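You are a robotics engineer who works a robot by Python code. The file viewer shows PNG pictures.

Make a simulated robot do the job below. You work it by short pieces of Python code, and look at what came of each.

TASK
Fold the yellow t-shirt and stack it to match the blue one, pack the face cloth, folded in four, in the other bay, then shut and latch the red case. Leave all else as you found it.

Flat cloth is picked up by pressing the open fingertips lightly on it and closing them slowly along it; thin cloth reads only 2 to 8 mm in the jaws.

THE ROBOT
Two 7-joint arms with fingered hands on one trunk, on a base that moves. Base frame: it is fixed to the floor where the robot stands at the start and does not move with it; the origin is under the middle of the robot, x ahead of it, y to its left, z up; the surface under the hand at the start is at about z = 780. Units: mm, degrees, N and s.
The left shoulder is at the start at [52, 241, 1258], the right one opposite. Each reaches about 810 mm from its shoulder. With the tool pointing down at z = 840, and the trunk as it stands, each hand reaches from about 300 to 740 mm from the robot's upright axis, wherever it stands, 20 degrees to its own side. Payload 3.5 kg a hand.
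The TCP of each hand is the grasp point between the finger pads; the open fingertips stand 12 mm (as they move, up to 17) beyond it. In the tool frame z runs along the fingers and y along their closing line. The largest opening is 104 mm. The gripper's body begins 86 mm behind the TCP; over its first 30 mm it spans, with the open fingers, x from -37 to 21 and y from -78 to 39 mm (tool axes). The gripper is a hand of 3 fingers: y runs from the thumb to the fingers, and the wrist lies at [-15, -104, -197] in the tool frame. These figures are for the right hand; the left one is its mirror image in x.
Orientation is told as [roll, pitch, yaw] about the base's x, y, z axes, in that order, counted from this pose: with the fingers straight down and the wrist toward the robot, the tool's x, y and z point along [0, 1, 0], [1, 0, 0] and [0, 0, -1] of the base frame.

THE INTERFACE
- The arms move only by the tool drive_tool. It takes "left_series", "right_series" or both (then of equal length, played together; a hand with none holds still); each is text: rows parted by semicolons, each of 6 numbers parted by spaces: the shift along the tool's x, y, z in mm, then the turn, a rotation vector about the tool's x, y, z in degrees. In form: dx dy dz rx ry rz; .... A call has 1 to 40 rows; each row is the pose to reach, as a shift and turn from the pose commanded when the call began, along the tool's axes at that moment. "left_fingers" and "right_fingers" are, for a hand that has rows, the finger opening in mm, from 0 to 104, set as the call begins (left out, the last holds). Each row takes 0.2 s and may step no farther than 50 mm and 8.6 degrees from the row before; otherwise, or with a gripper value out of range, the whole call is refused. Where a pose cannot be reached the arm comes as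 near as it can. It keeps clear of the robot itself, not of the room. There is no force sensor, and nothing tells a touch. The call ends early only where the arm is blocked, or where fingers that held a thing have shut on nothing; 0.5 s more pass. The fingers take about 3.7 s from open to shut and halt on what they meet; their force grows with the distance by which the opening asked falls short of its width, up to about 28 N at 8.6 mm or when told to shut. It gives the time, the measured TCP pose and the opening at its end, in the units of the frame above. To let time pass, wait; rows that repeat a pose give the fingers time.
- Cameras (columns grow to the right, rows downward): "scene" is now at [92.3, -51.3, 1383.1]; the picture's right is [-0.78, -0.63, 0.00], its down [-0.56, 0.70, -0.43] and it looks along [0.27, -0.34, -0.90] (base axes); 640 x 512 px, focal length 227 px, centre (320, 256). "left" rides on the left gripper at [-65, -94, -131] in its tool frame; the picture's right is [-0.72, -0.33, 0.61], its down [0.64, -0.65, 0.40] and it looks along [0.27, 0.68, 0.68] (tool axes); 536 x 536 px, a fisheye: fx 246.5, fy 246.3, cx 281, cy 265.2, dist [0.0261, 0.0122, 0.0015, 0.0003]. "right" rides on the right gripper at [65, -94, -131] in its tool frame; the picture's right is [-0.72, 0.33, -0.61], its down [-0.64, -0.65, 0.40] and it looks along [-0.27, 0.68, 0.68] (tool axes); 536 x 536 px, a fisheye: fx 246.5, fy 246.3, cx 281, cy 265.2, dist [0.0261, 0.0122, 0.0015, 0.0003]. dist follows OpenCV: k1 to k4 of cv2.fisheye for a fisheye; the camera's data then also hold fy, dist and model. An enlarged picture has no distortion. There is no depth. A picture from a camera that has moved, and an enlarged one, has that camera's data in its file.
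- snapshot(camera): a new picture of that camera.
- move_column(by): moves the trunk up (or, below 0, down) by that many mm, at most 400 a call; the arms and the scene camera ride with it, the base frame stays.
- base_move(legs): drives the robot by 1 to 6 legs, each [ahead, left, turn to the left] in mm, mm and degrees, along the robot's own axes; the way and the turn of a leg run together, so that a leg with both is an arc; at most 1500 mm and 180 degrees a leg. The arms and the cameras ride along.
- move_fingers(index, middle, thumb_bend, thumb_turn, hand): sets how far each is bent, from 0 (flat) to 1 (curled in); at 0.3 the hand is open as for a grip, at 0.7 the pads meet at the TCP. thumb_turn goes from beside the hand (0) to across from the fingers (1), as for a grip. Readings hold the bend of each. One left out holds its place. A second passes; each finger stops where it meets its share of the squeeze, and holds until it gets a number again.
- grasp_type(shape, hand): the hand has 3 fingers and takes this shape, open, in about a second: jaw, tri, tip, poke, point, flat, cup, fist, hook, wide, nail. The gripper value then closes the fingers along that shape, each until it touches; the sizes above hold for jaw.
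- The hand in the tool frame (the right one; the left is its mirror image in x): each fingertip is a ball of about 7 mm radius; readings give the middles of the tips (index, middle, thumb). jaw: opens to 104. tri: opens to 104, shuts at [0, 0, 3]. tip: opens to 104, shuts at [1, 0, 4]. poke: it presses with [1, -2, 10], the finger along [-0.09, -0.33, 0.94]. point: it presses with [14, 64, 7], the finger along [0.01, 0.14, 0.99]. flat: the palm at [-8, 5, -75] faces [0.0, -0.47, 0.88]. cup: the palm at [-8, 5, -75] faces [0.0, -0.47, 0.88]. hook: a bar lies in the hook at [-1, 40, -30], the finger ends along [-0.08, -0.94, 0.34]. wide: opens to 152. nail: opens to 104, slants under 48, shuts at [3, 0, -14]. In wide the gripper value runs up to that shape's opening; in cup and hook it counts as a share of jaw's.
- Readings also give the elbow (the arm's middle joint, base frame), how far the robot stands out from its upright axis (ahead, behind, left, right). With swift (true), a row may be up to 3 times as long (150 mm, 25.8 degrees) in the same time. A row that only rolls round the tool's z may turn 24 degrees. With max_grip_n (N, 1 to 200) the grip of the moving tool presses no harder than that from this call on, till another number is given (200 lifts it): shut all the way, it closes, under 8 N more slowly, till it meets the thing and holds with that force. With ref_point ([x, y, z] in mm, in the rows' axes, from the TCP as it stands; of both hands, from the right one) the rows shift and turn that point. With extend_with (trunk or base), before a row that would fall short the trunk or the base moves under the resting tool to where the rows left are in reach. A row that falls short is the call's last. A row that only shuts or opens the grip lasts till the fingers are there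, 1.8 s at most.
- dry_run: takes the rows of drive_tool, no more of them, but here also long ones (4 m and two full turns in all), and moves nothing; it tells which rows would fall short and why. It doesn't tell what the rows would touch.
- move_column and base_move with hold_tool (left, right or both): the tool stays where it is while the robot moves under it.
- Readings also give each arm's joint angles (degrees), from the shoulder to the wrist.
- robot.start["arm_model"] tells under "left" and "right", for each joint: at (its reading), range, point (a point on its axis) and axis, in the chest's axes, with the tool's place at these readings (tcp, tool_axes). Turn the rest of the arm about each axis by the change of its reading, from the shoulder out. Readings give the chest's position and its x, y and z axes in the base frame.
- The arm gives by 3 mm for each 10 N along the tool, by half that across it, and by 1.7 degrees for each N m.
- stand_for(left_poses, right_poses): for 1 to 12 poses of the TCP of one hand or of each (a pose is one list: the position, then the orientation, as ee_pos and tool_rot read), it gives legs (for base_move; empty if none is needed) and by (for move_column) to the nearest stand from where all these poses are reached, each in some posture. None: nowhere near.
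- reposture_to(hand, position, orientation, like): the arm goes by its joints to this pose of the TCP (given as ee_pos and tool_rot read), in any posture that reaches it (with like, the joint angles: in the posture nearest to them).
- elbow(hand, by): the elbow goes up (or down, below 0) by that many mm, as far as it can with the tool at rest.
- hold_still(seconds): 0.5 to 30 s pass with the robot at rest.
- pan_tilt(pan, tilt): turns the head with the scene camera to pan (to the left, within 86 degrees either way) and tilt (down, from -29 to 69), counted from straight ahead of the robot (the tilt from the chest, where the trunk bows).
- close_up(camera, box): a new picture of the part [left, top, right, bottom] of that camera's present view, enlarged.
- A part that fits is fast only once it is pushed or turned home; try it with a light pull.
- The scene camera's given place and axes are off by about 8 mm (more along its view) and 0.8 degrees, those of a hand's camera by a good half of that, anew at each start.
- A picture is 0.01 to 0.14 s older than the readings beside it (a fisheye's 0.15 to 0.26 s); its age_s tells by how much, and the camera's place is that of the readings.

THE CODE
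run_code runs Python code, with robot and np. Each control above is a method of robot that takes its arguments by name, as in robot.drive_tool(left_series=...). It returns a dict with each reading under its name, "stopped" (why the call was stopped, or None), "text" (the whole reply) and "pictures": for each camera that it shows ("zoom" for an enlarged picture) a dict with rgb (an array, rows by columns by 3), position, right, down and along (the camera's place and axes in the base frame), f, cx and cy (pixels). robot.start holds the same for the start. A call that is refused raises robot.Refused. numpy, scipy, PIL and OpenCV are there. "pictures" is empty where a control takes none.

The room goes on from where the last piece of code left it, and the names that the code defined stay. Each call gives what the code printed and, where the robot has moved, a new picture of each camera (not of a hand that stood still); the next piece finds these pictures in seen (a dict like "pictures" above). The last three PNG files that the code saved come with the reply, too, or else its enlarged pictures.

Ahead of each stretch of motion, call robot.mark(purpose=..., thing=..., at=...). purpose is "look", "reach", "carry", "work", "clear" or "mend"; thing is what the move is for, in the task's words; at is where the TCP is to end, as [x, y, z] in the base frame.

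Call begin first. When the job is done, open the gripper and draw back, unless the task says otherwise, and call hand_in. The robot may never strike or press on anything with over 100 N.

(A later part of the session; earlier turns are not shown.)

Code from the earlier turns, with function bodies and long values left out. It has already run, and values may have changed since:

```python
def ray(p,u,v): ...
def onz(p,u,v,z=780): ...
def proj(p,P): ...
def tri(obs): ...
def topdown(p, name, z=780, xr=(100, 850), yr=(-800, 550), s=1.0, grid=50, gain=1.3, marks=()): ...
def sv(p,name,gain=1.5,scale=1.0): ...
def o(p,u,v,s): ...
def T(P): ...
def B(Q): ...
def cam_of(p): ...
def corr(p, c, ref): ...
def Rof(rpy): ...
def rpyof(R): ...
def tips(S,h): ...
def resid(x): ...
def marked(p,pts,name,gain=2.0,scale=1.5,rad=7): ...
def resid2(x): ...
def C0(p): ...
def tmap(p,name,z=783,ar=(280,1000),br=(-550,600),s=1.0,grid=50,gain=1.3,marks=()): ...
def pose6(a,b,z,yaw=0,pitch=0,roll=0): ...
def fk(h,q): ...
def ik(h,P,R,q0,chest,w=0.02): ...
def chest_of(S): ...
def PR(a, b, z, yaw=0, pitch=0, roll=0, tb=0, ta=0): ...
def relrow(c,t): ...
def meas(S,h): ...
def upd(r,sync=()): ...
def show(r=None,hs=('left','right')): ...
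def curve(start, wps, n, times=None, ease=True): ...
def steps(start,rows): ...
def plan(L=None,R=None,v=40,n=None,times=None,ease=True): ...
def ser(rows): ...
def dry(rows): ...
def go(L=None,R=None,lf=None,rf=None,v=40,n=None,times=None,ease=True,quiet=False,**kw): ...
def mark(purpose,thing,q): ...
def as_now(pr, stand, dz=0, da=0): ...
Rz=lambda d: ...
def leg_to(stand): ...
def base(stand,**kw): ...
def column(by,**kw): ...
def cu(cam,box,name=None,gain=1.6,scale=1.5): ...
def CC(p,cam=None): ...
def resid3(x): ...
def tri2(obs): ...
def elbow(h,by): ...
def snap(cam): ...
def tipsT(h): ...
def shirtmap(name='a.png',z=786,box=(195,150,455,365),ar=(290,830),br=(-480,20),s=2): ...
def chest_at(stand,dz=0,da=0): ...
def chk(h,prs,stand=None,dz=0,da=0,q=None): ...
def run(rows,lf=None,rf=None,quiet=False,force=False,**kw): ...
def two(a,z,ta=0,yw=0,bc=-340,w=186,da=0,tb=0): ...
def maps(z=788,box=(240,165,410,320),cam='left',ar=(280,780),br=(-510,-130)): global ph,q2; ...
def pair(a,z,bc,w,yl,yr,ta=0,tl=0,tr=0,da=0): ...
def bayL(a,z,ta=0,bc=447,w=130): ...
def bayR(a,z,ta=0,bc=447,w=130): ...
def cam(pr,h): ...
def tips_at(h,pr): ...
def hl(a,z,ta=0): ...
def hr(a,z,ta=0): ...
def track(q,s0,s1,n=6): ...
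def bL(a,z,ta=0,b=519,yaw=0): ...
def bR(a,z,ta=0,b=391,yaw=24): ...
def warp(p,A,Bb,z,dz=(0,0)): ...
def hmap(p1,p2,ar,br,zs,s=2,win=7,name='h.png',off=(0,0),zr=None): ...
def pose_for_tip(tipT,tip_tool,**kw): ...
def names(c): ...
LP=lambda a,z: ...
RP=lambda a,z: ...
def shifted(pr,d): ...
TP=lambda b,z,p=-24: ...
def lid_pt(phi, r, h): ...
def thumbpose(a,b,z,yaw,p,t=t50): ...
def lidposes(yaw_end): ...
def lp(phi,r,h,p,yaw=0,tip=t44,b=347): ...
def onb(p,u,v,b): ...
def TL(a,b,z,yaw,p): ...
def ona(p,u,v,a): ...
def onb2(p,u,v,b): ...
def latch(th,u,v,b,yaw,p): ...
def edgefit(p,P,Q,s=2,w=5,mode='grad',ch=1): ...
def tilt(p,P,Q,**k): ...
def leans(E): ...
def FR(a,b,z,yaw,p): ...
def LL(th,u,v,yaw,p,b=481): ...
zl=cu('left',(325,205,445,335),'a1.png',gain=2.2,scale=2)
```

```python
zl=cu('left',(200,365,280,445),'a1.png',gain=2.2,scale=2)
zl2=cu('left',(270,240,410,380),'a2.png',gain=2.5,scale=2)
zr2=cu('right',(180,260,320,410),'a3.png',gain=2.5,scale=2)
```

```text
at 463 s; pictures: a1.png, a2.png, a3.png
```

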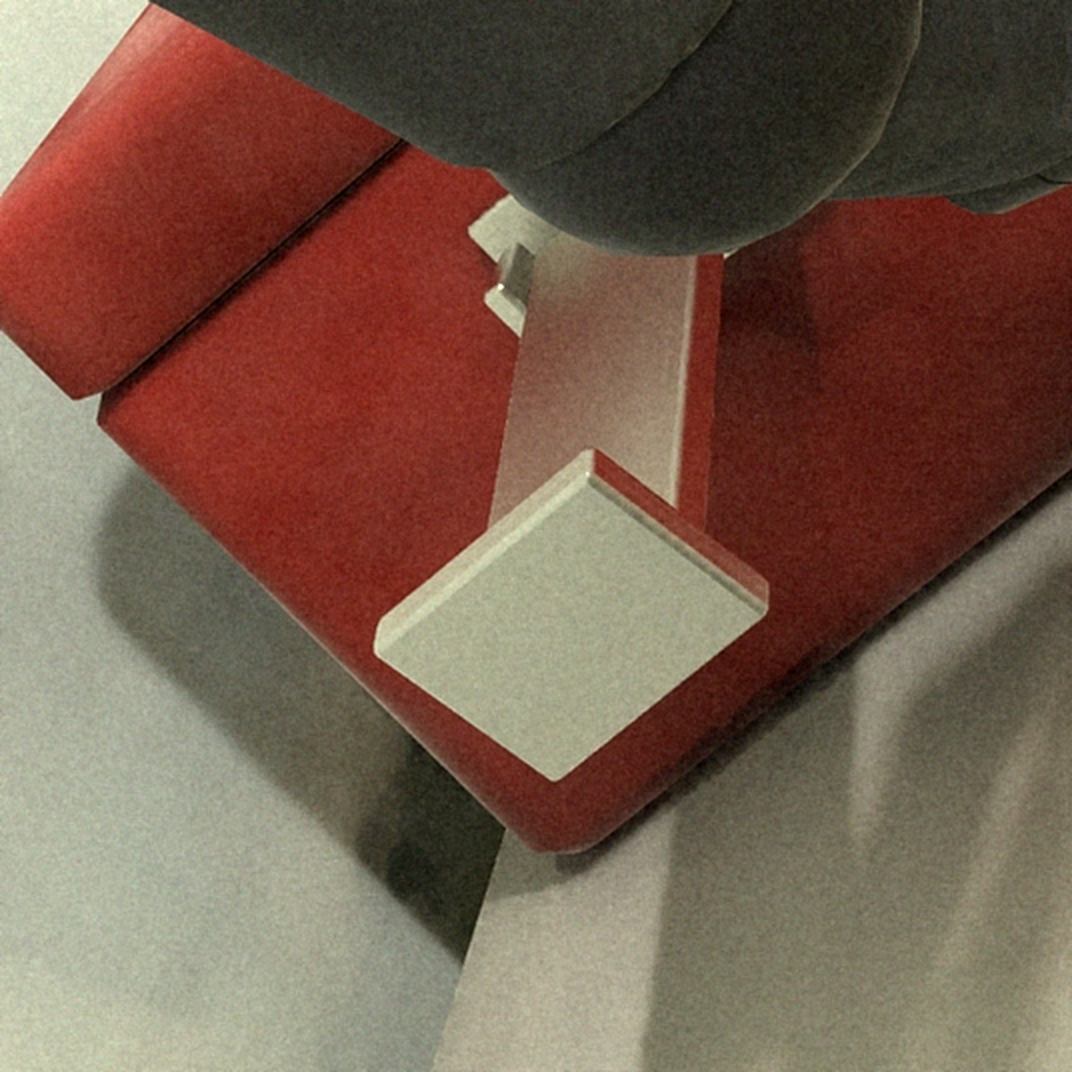

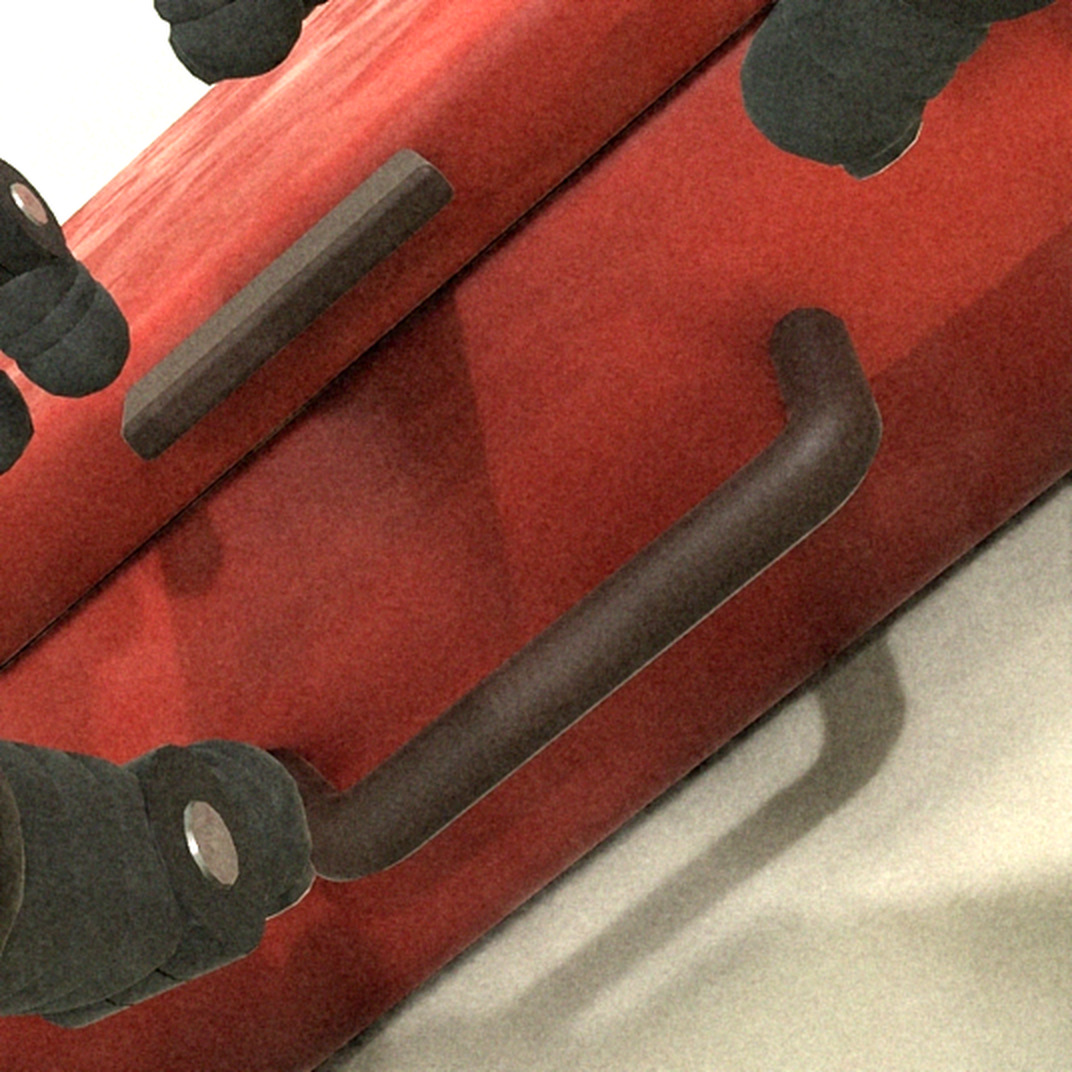

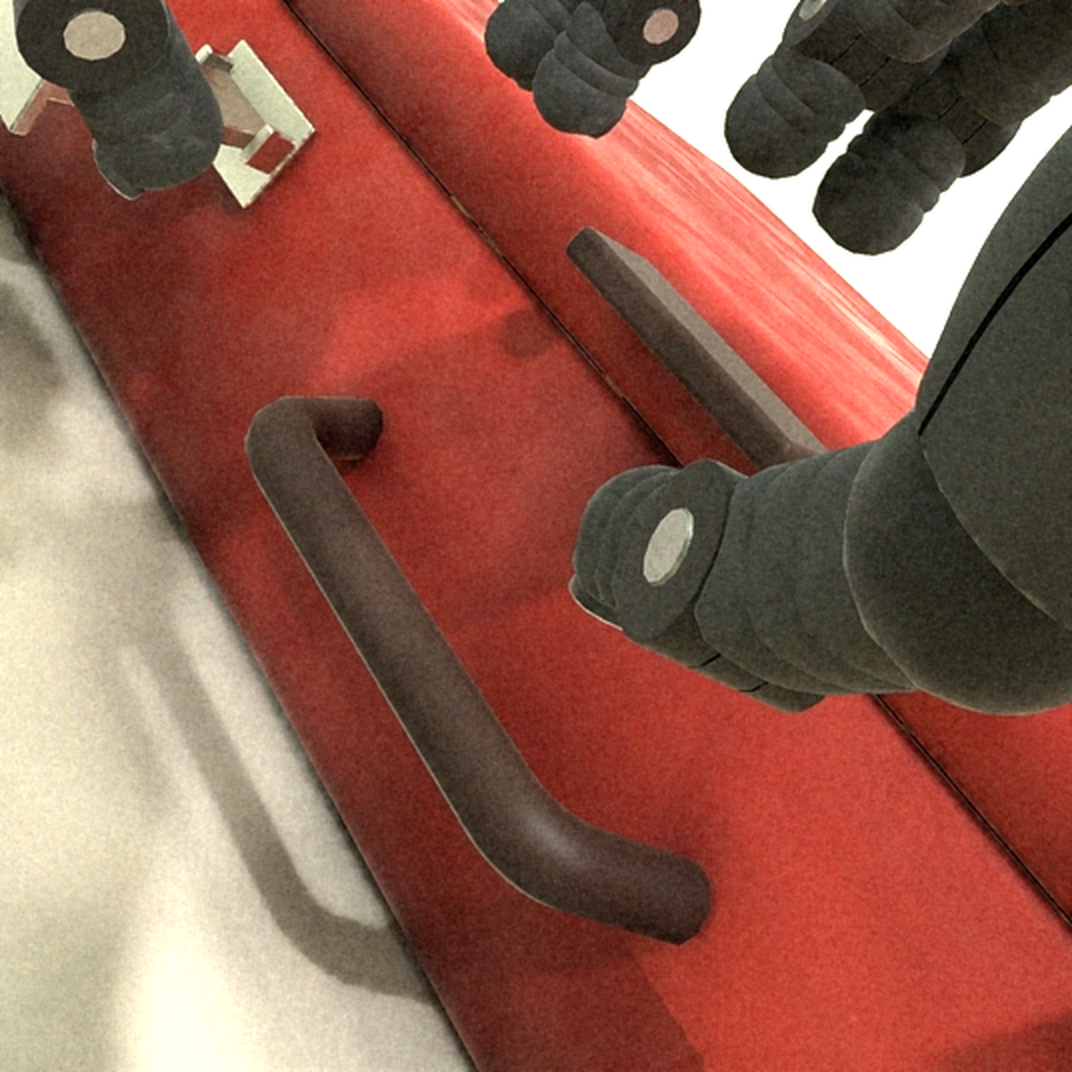

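```python
print('tab left front top',tri2([o(zl2,123,432,2),o(zr2,585,228,2)]),'tab left front bot',tri2([o(zl2,145,460,2),o(zr2,567,248,2)]))
print('plate tl',tri2([o(zl,470,232,2),o(zr2,243,41,2)]))
print('T bot right',tri2([o(zl,767,612,2),o(zr2,12,132,2)]))
print('T corners on z', [T(onz(zl,u/2,v/2,z)) for u,v,z in[(590,475,849),(376,652,849),(767,612,825.5),(555,781,825.5)]])
print('specks',ona(zr2,230,103.5,395),ona(zr2,307,192,395))
za=cu('right',(228,278,270,320),'a1.png',gain=3,scale=2)
```

```text
tab left front top (array([375.1, 370.7, 889.8]), array([0.1, 0.1])) tab left front bot (array([375.6, 371.3, 884.7]), array([0.4, 0.4]))
plate tl (array([391.9, 500.7, 855.4]), array([0.6, 0.6]))
T bot right (array([339.1, 466.3, 825.1]), array([0.5, 0.5]))
T corners on z [array([320.6, 462.1, 849. ]), array([320. , 489.6, 849. ]), array([326.4, 463.9, 825.5]), array([325.9, 491.8, 825.5])]
specks [395.  412.5 866.5] [395.  355.6 867.8]
at 463 s; pictures: a1.png
```

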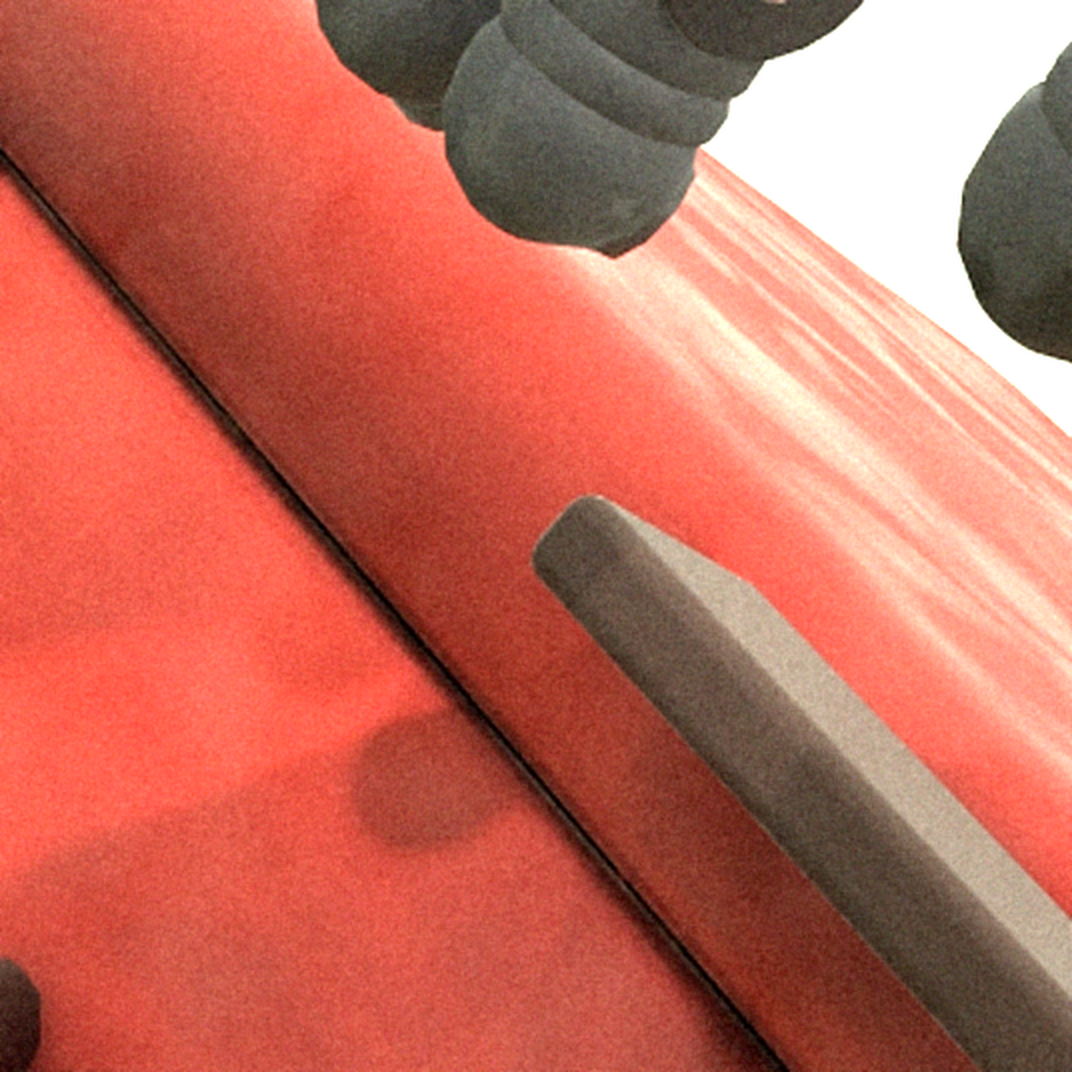

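```python
def LL(th,u,v,yaw,p,b=481): return shifted(latch(th,u,v,b,yaw,p),(4.5,0,0))
YL=3
Lw=[TL(300,430,858,-2,-46),TL(311,472,835,2,-51),TL(319,481,820,YL,-52),TL(329,481,812,YL,-52)]
Rw=[FR(360,340,918,49,-45),FR(395,380,912,44,-44),FR(414,399,907,42,-44),FR(414,400,892,42,-44)]
Ls=[LL(-12,48,-24,YL,-52),LL(3,45,-20,YL,-52),LL(22,42,-17,YL,-50),LL(45,39,-14,YL,-48),LL(70,39,-11,YL,-46),LL(86,39,-10,YL,-46)]
chk('left',Lw+Ls); chk('right',Rw)
```

```text
left err 0.0 q [-1, 41, -21, 93, -13, 15, 48] elbow [-148.7  390.4 1046.7] wrist [104.  451.9 943.1] cam [156.1 370.  904.5]
   left err 0.0 q [3, 34, -17, 77, -12, 27, 43] elbow [-119.8  372.9 1026.6] wrist [107.2 479.9 902.7] cam [168.1 402.  869. ]
   left err 0.0 q [6, 31, -17, 70, -12, 31, 41] elbow [-100.6  367.6 1019.9] wrist [114.  485.3 884.1] cam [176.8 408.5 851.5]
   left err 0.0 q [9, 29, -18, 65, -13, 33, 40] elbow [ -86.2  366.  1017.3] wrist [124.  485.3 876.1] cam [186.8 408.5 843.5]
   left err 0.0 q [11, 28, -19, 64, -13, 32, 41] elbow [ -73.4  366.9 1016.9] wrist [138.5 485.3 877.6] cam [201.3 408.5 845. ]
   left err 0.0 q [9, 31, -18, 69, -13, 29, 42] elbow [ -87.4  371.4 1020.5] wrist [134.5 485.3 893.5] cam [197.3 408.5 860.8]
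   left err 0.0 q [8, 34, -20, 76, -13, 23, 45] elbow [ -98.3  383.3 1029.1] wrist [137.5 485.4 918.2] cam [199.1 408.5 883.5]
   left err 0.0 q [10, 38, -23, 81, -12, 16, 48] elbow [ -99.8  398.1 1039.5] wrist [148.  485.6 942.9] cam [208.3 408.6 906.2]
   left err 0.0 q [14, 40, -28, 83, -12, 11, 52] elbow [ -92.   414.  1050.9] wrist [164.6 485.7 965. ] cam [223.7 408.7 926.4]
   left err 0.0 q [16, 40, -30, 83, -12, 10, 52] elbow [ -83.   417.2 1052.6] wrist [175.6 485.7 970.3] cam [234.6 408.7 931.7]
   right err 0.0 q [27, 0, -76, 81, -60, -53, 88] elbow [ 261.9 -119.7 1006.5] wrist [214.2 153.2 966. ] cam [189.4 246.6 926.5]
   right err 0.0 q [32, -10, -73, 64, -60, -52, 93] elbow [ 255.5  -64.6 1027.4] wrist [234.1 207.2 964.1] cam [217.  301.9 923.7]
   right err 0.0 q [36, -16, -73, 51, -62, -51, 99] elbow [ 251.9  -34.4 1045. ] wrist [247.2 231.9 959.1] cam [233.4 327.2 918.7]
   right err 0.0 q [36, -18, -74, 45, -65, -50, 104] elbow [ 247.   -26.5 1049.1] wrist [247.2 232.9 944.1] cam [233.4 328.2 903.7]
at 463 s; pictures: none, as the robot has not moved
```

```python
Rw=[FR(360,338,918,49,-45),FR(395,376,912,45,-44),FR(414,393,907,43,-44),FR(414,394,895,43,-44)]
rows=plan(Lw,Rw,v=30)
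dry(rows)
mark('reach','red case left latch',T(Lw[-1][0]))
r=run(rows,None,None,False)
print(tipsT('left')); print(tipsT('right'))
zl=cu('left',(230,290,390,450),'a1.png',gain=2.2)
zr=cu('right',(100,190,300,390),'a2.png',gain=2.2)
```

```text
every row is in reach
left fingertips at the last pose, as now bent (base frame): [[485.0, 354.0, 857.0], [489.0, 371.0, 857.0], [450.0, 369.0, 812.0]]
right fingertips at the last pose, as now bent (base frame): [[504.0, 268.0, 895.0], [511.0, 253.0, 896.0], [469.0, 244.0, 855.0]]
left tcp [343.5 481.2 837.5] err [-0.7 -0.6  0.6] rpyT [ -0.1 -51.9   3. ] w 44.3 elbow [ -86.1  364.6 1017.1] q [8, 29, -17, 66, -14, 33, 41]
right tcp [394.3 379.5 882.4] err [-0.7 -0.2  4.7] rpyT [  0.2 -44.7  42.7] w 45.9 elbow [ 271.2  -35.4 1052. ] q [40, -14, -84, 51, -55, -55, 105]
t 464.7 base [  9.2 -12.3] 28.2 chest [  34.1   -1.8 1283.1] travel [-377.0, 377.0]
[[364.5 476.5 857.7]
 [363.1 492.8 857.2]
 [327.5 480.4 812.7]]
[[408.3 400.  900.8]
 [420.2 388.2 901.5]
 [380.9 366.8 859.4]]
at 465 s; pictures: scene, right, left, a1.png, a2.png
```

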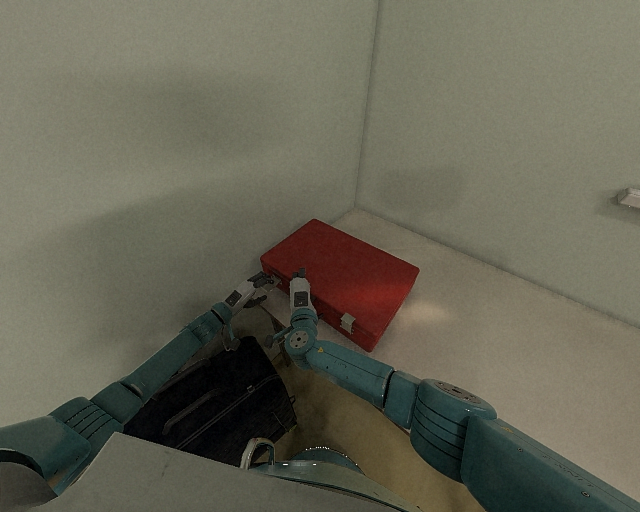

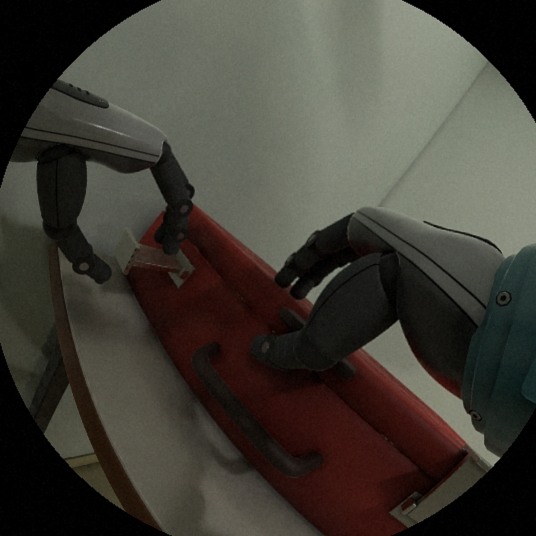

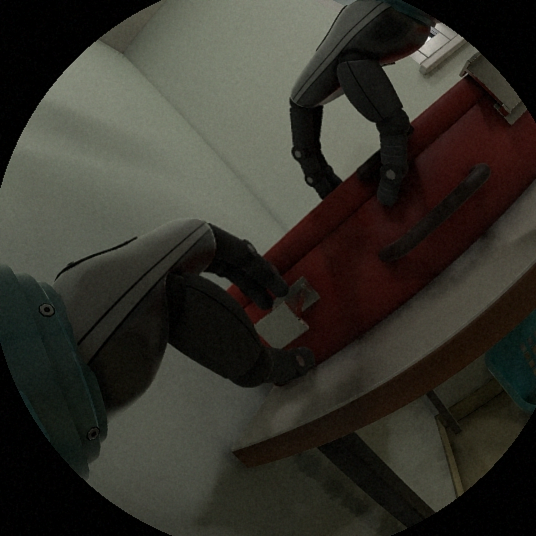

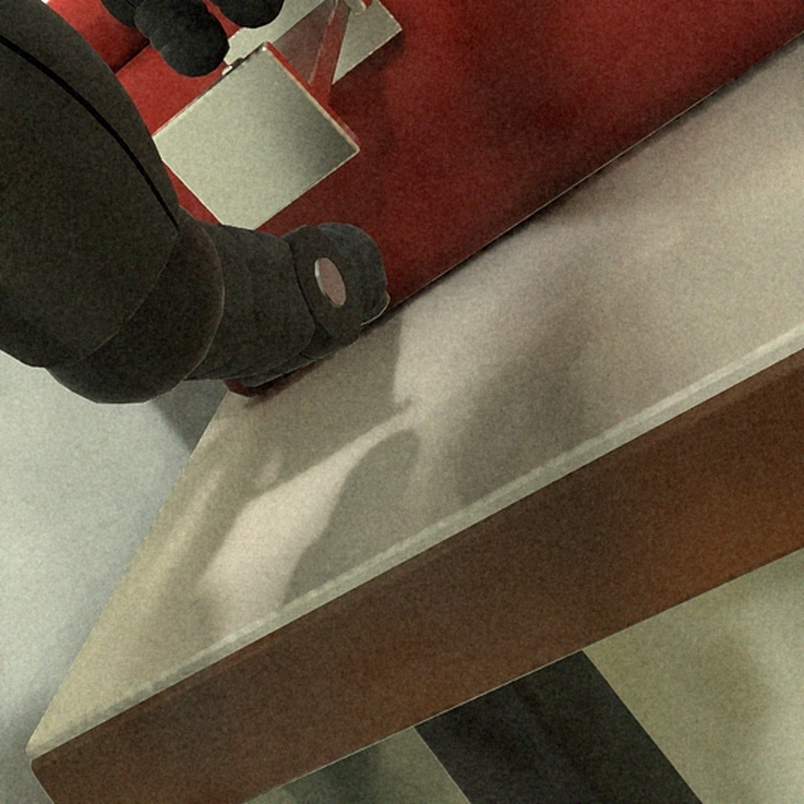

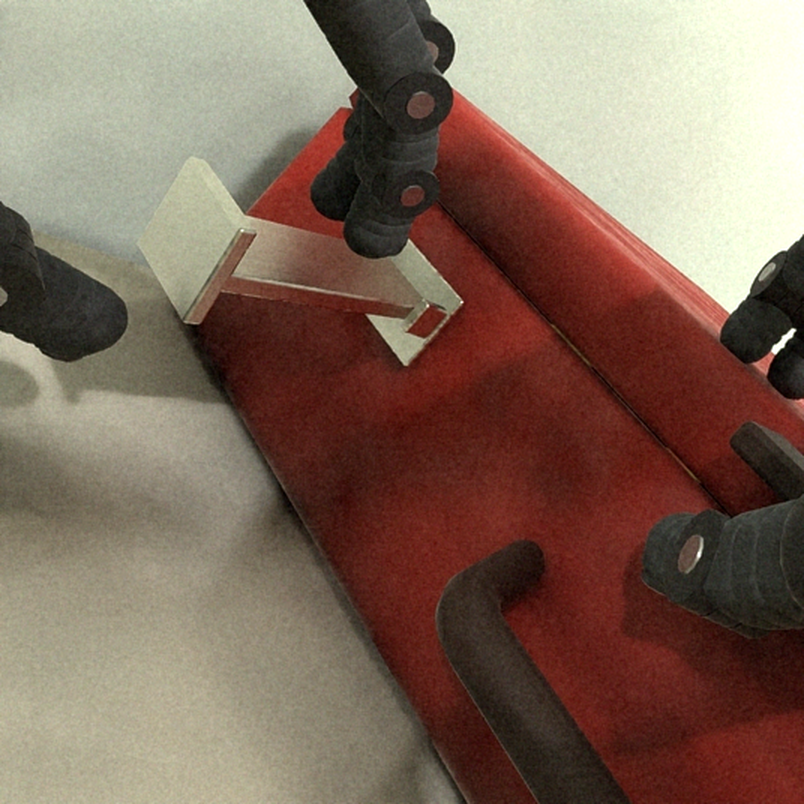

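```python
Ls=[TL(340,481,813.5,YL,-53),LL(3,45,-20,YL,-53),LL(22,42,-17,YL,-51),LL(45,39,-14,YL,-48),LL(70,39,-11,YL,-46),LL(85,39,-10,YL,-46)]
mark('work','red case left latch',T(Ls[-1][0]))
r=go(L=Ls,v=11)
print(tipsT('left')); print(tipsT('right'))
zr=cu('right',(150,190,250,300),'a2.png',gain=2.2,scale=2)
zl=cu('left',(240,310,340,420),'a1.png',gain=2.2,scale=2)
```

```text
left tcp [388.9 482.4 908.4] err [-1.   0.5  0.3] rpyT [  0.1 -46.2   3. ] w 44.5 elbow [ -84.4  415.1 1051. ] q [16, 40, -29, 83, -13, 10, 53]
t 468.7 base [  9.3 -12.3] 28.2 chest [  34.1   -1.8 1283. ] travel [-377.0, 377.0]
[[411.8 477.8 926.5]
 [410.4 494.2 926.1]
 [370.5 481.6 885.3]]
[[408.1 401.1 900.4]
 [420.5 387.8 901.4]
 [381.9 367.1 859.9]]
at 469 s; pictures: scene, left, a2.png, a1.png
```

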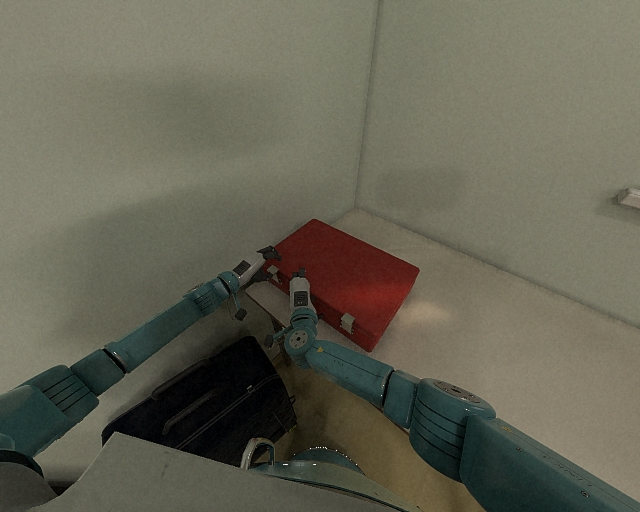

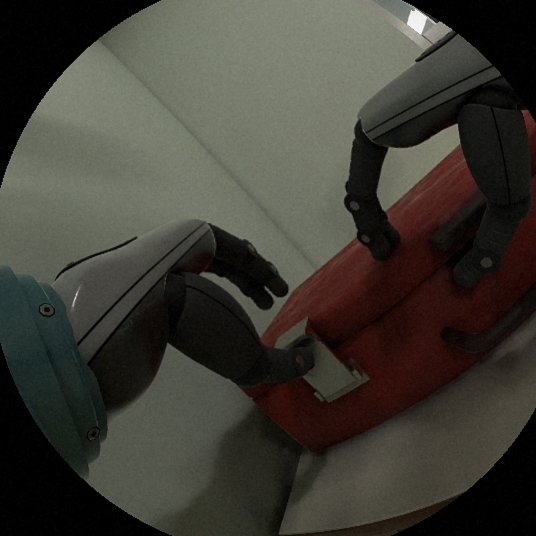

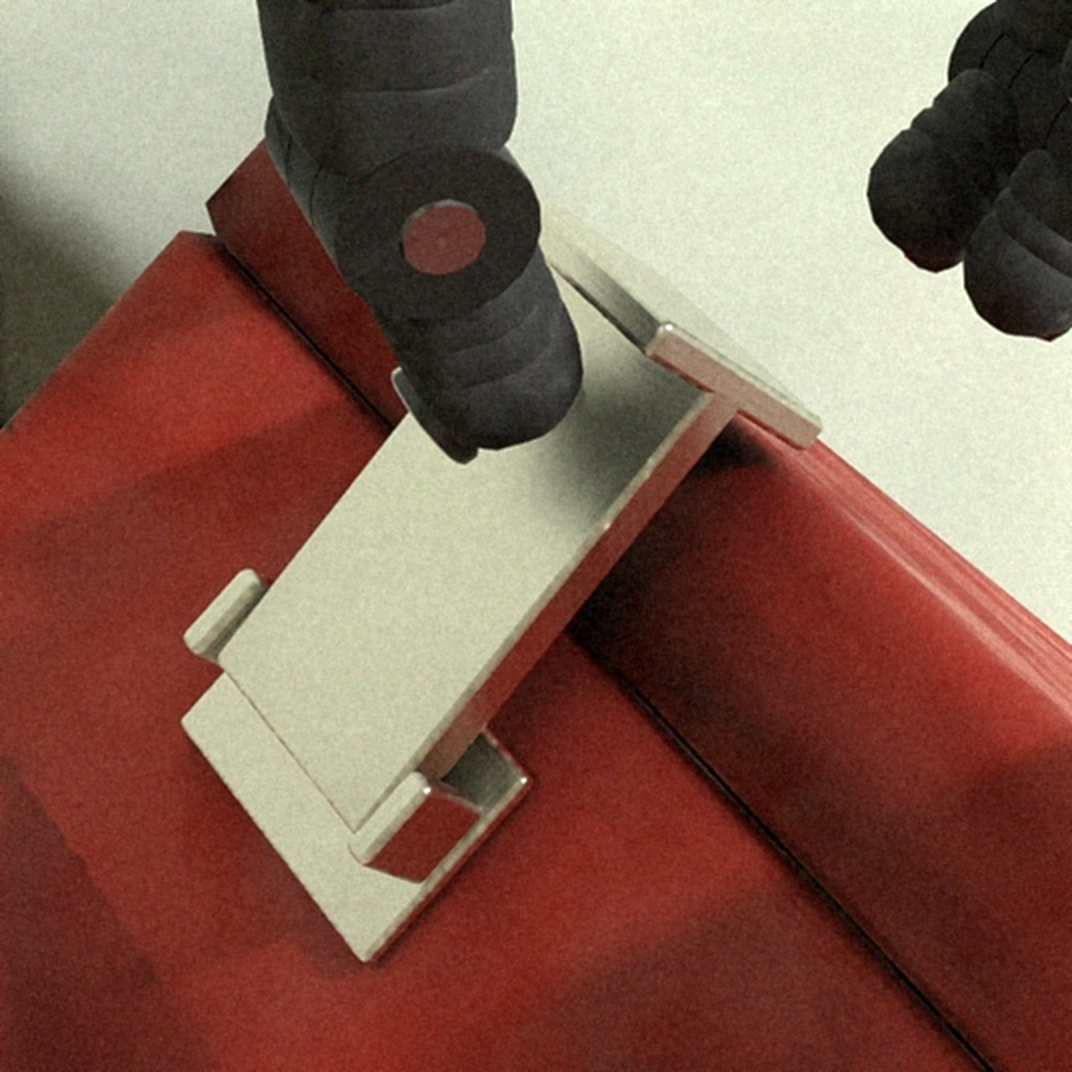

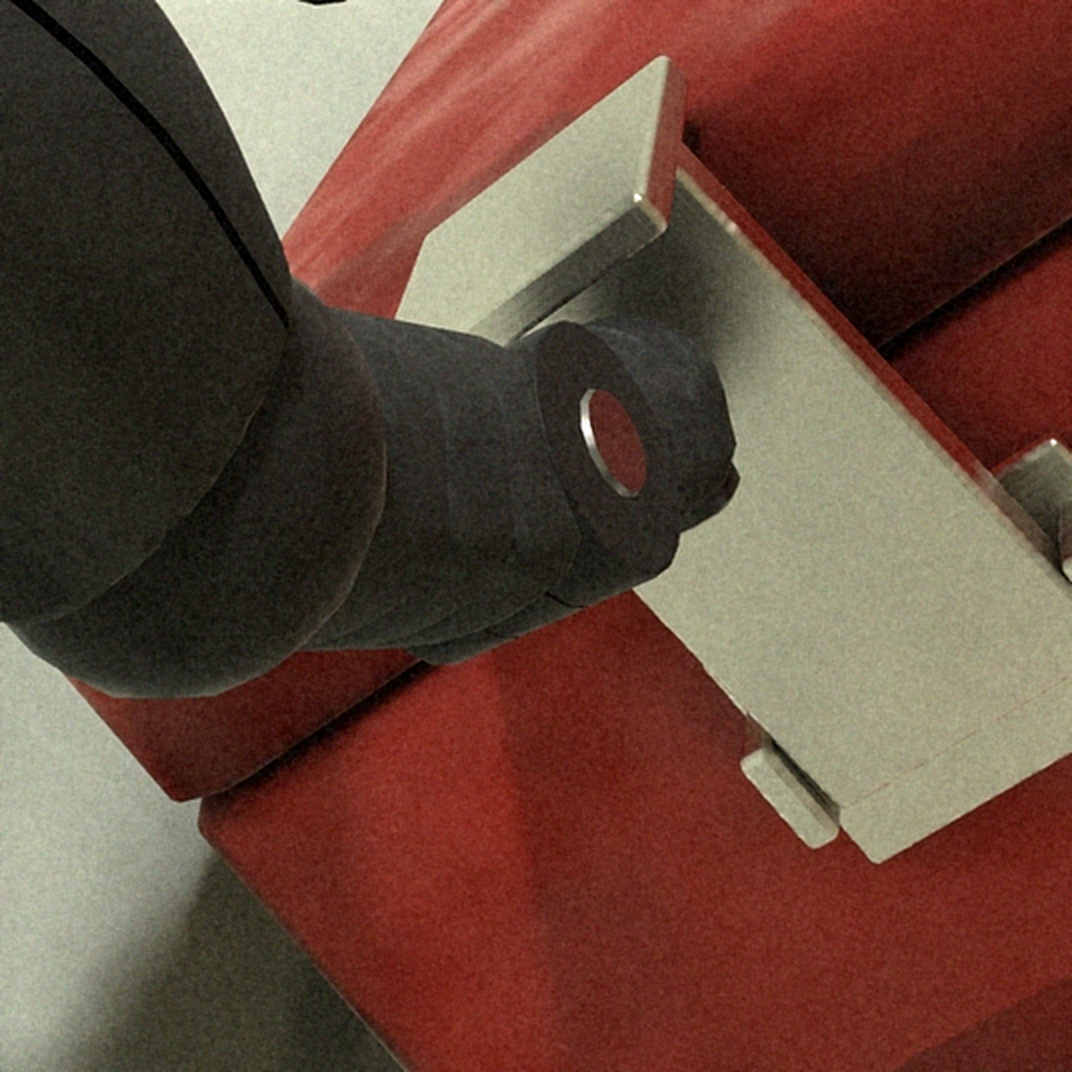

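```python
N=leans({'R lever right inner':(zr,(490,722),(735,412)),'R plate right':(zr,(372,960),(530,782)),'R lever left':(zr,(268,588),(405,415))})
print(tri2([o(zl,878,862,2),o(zr,183,720,2)]),tri2([o(zl,665,57,2),o(zr,820,422,2)]))
mark('work','red case left latch',(408,482,909))
r=go(L=[TL(374,481,885.5,YL,-46),TL(381,481,886,YL,-46),TL(389,481,886,YL,-46)],R=[FR(414,394,889,43,-44),FR(412,394,888,43,-44),FR(409,394,888,43,-44)],n=8)
print(tipsT('left')); print(tipsT('right'))
zr=cu('right',(150,190,250,300),'a2.png',gain=2.2,scale=2)
zl=cu('left',(265,305,375,420),'a1.png',gain=2.2,scale=2)
```

```text
R lever right inner lean toward robot 4.2 sd 0.15
R plate right lean toward robot 0.0 sd 0.12
R lever left lean toward robot 4.2 sd 0.04
(array([393.6, 504.6, 831.8]), array([0.6, 0.6])) (array([398.5, 470.9, 900.5]), array([0.1, 0.1]))
left tcp [400.4 482.3 909.5] err [-6.3  0.4  0.3] rpyT [  0.2 -45.5   3. ] w 46.7 elbow [ -71.9  418.8 1054. ] q [19, 39, -32, 81, -13, 9, 54]
right tcp [393.1 379.5 881.1] err [ 3.1 -0.2 10.4] rpyT [ -0.3 -45.8  42.6] w 45.8 elbow [ 271.4  -29.1 1057. ] q [42, -14, -87, 49, -54, -57, 108]
t 470.8 base [  9.3 -12.3] 28.2 chest [  32.7   -2.5 1283.1] travel [-377.0, 377.0]
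[[423.5 477.7 927.3]
 [422.1 494.  926.9]
 [379.2 482.3 882.8]]
[[407.5 400.1 900.2]
 [420.8 389.3 901.4]
 [379.9 366.2 857.2]]
at 471 s; pictures: scene, left, a2.png, a1.png
```

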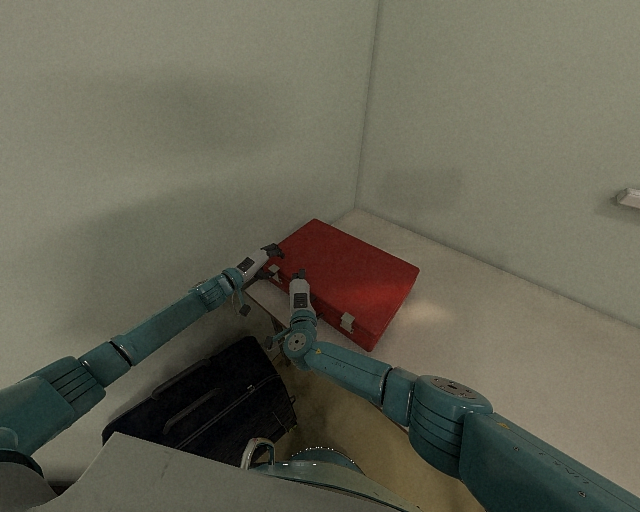

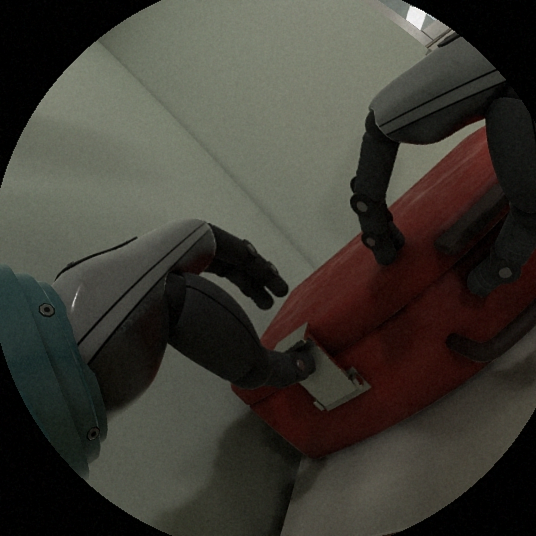

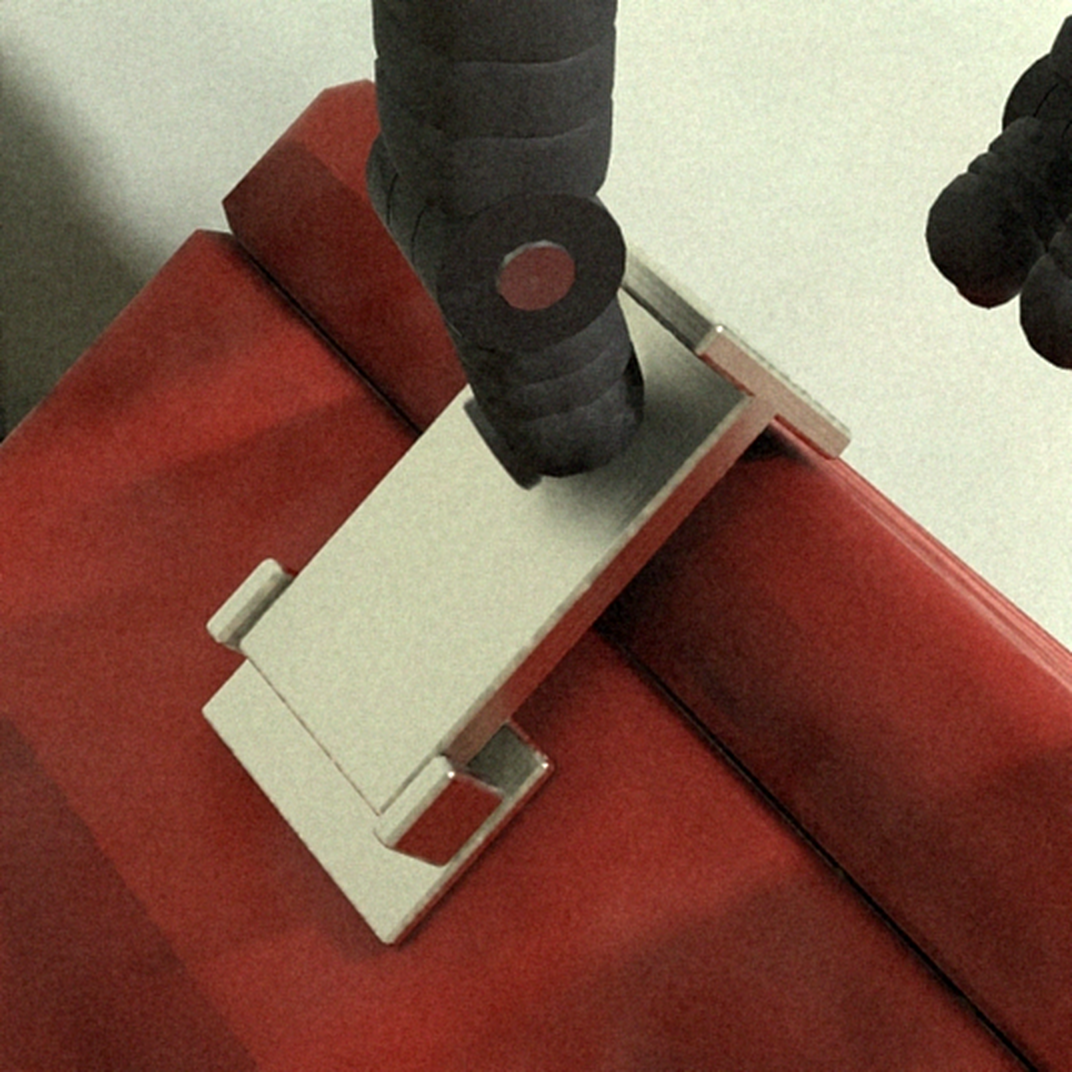

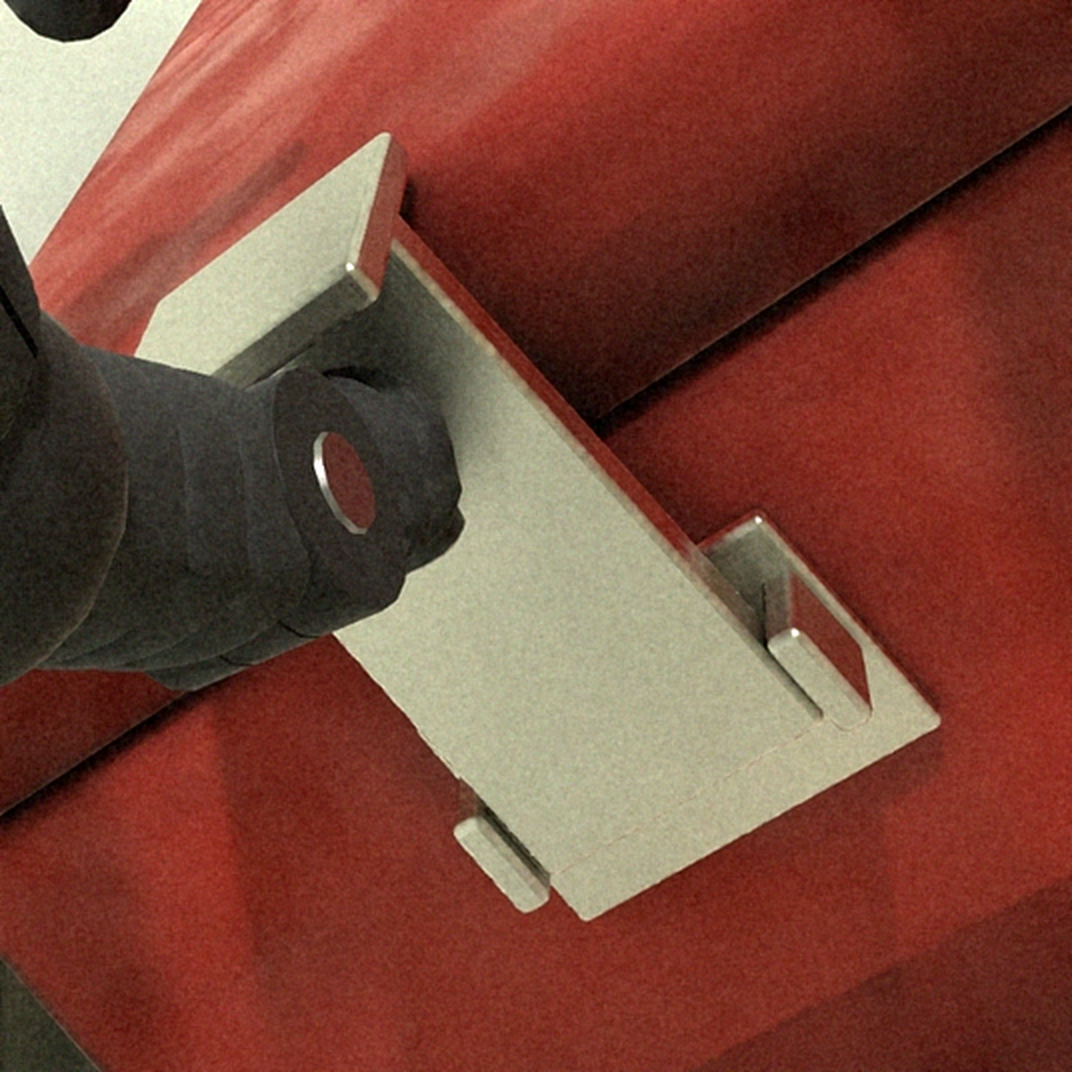

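```python
N=leans({'R lever right inner':(zr,(513,712),(772,420)),'R plate right':(zr,(396,942),(553,768)),'R lever left':(zr,(296,576),(467,387)),'L lever right':(zl,(402,217),(695,545)),'L plate right':(zl,(763,513),(941,718))})
print(tri2([o(zl,586,920,2),o(zr,204,712,2)]),tri2([o(zl,386,133,2),o(zr,849,432,2)]))
```

```text
R lever right inner lean toward robot 0.6 sd 0.17
R plate right lean toward robot 0.0 sd 0.08
R lever left lean toward robot 0.5 sd 0.06
L lever right lean toward robot 0.7 sd 0.12
L plate right lean toward robot -0.2 sd 0.09
(array([394.3, 504.2, 832.3]), array([0.5, 0.5])) (array([401.9, 470.6, 900.3]), array([0., 0.]))
at 471 s; pictures: none, as the robot has not moved
```

```python
Lw=[TL(378,481,885,YL,-46),TL(366,481,885,YL,-46),TL(340,478,890,YL,-46),TL(305,468,905,YL,-46)]
Rw=[FR(414,394,892,43,-44),FR(413,393,907,43,-44),FR(385,368,914,44,-44),FR(345,315,935,45,-44)]
mark('clear','red case',T(Lw[-1][0]))
r=go(L=Lw,R=Rw,v=28)
print(tipsT('left')); print(tipsT('right'))
```

```text
left tcp [322.5 469.5 927.9] err [-0.2  0.6 -0.3] rpyT [  0.  -46.    3.1] w 43.8 elbow [-154.4  412.1 1066. ] q [0, 46, -18, 99, -11, 7, 52]
right tcp [325.7 300.7 917.8] err [-0.8  0.6  0.1] rpyT [  0.1 -44.2  44.8] w 44.3 elbow [ 295.8 -114.7 1022. ] q [35, 2, -89, 89, -50, -71, 90]
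t 473.2 base [  9.3 -12.3] 28.2 chest [  34.6   -1.  1283. ] travel [-377.0, 377.0]
[[345.5 465.  945.9]
 [344.  481.3 945.5]
 [303.9 469.3 905.4]]
[[338.5 321.6 935.2]
 [350.6 309.4 935.9]
 [312.5 286.4 894.5]]
at 473 s; pictures: scene, right, left
```

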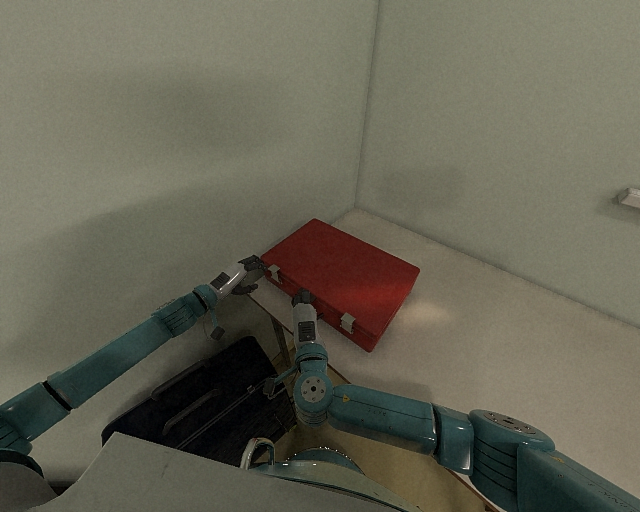

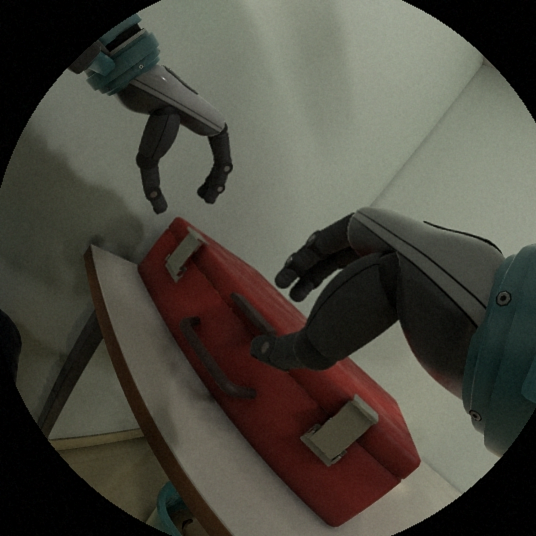

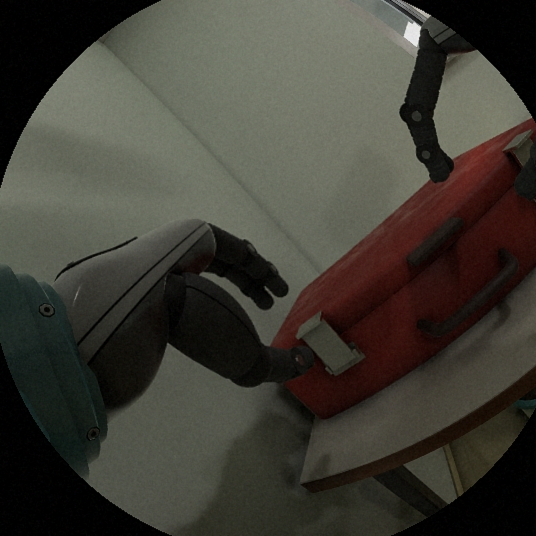

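```python
z1=cu('right',(150,215,220,290),'a1.png',gain=2.2,scale=2)
z2=cu('right',(292,385,388,478),'a2.png',gain=2.2,scale=2)
z3=cu('scene',(235,205,435,365),'a3.png',gain=1.8,scale=1.8)
```

```text
at 473 s; pictures: a1.png, a2.png, a3.png
```

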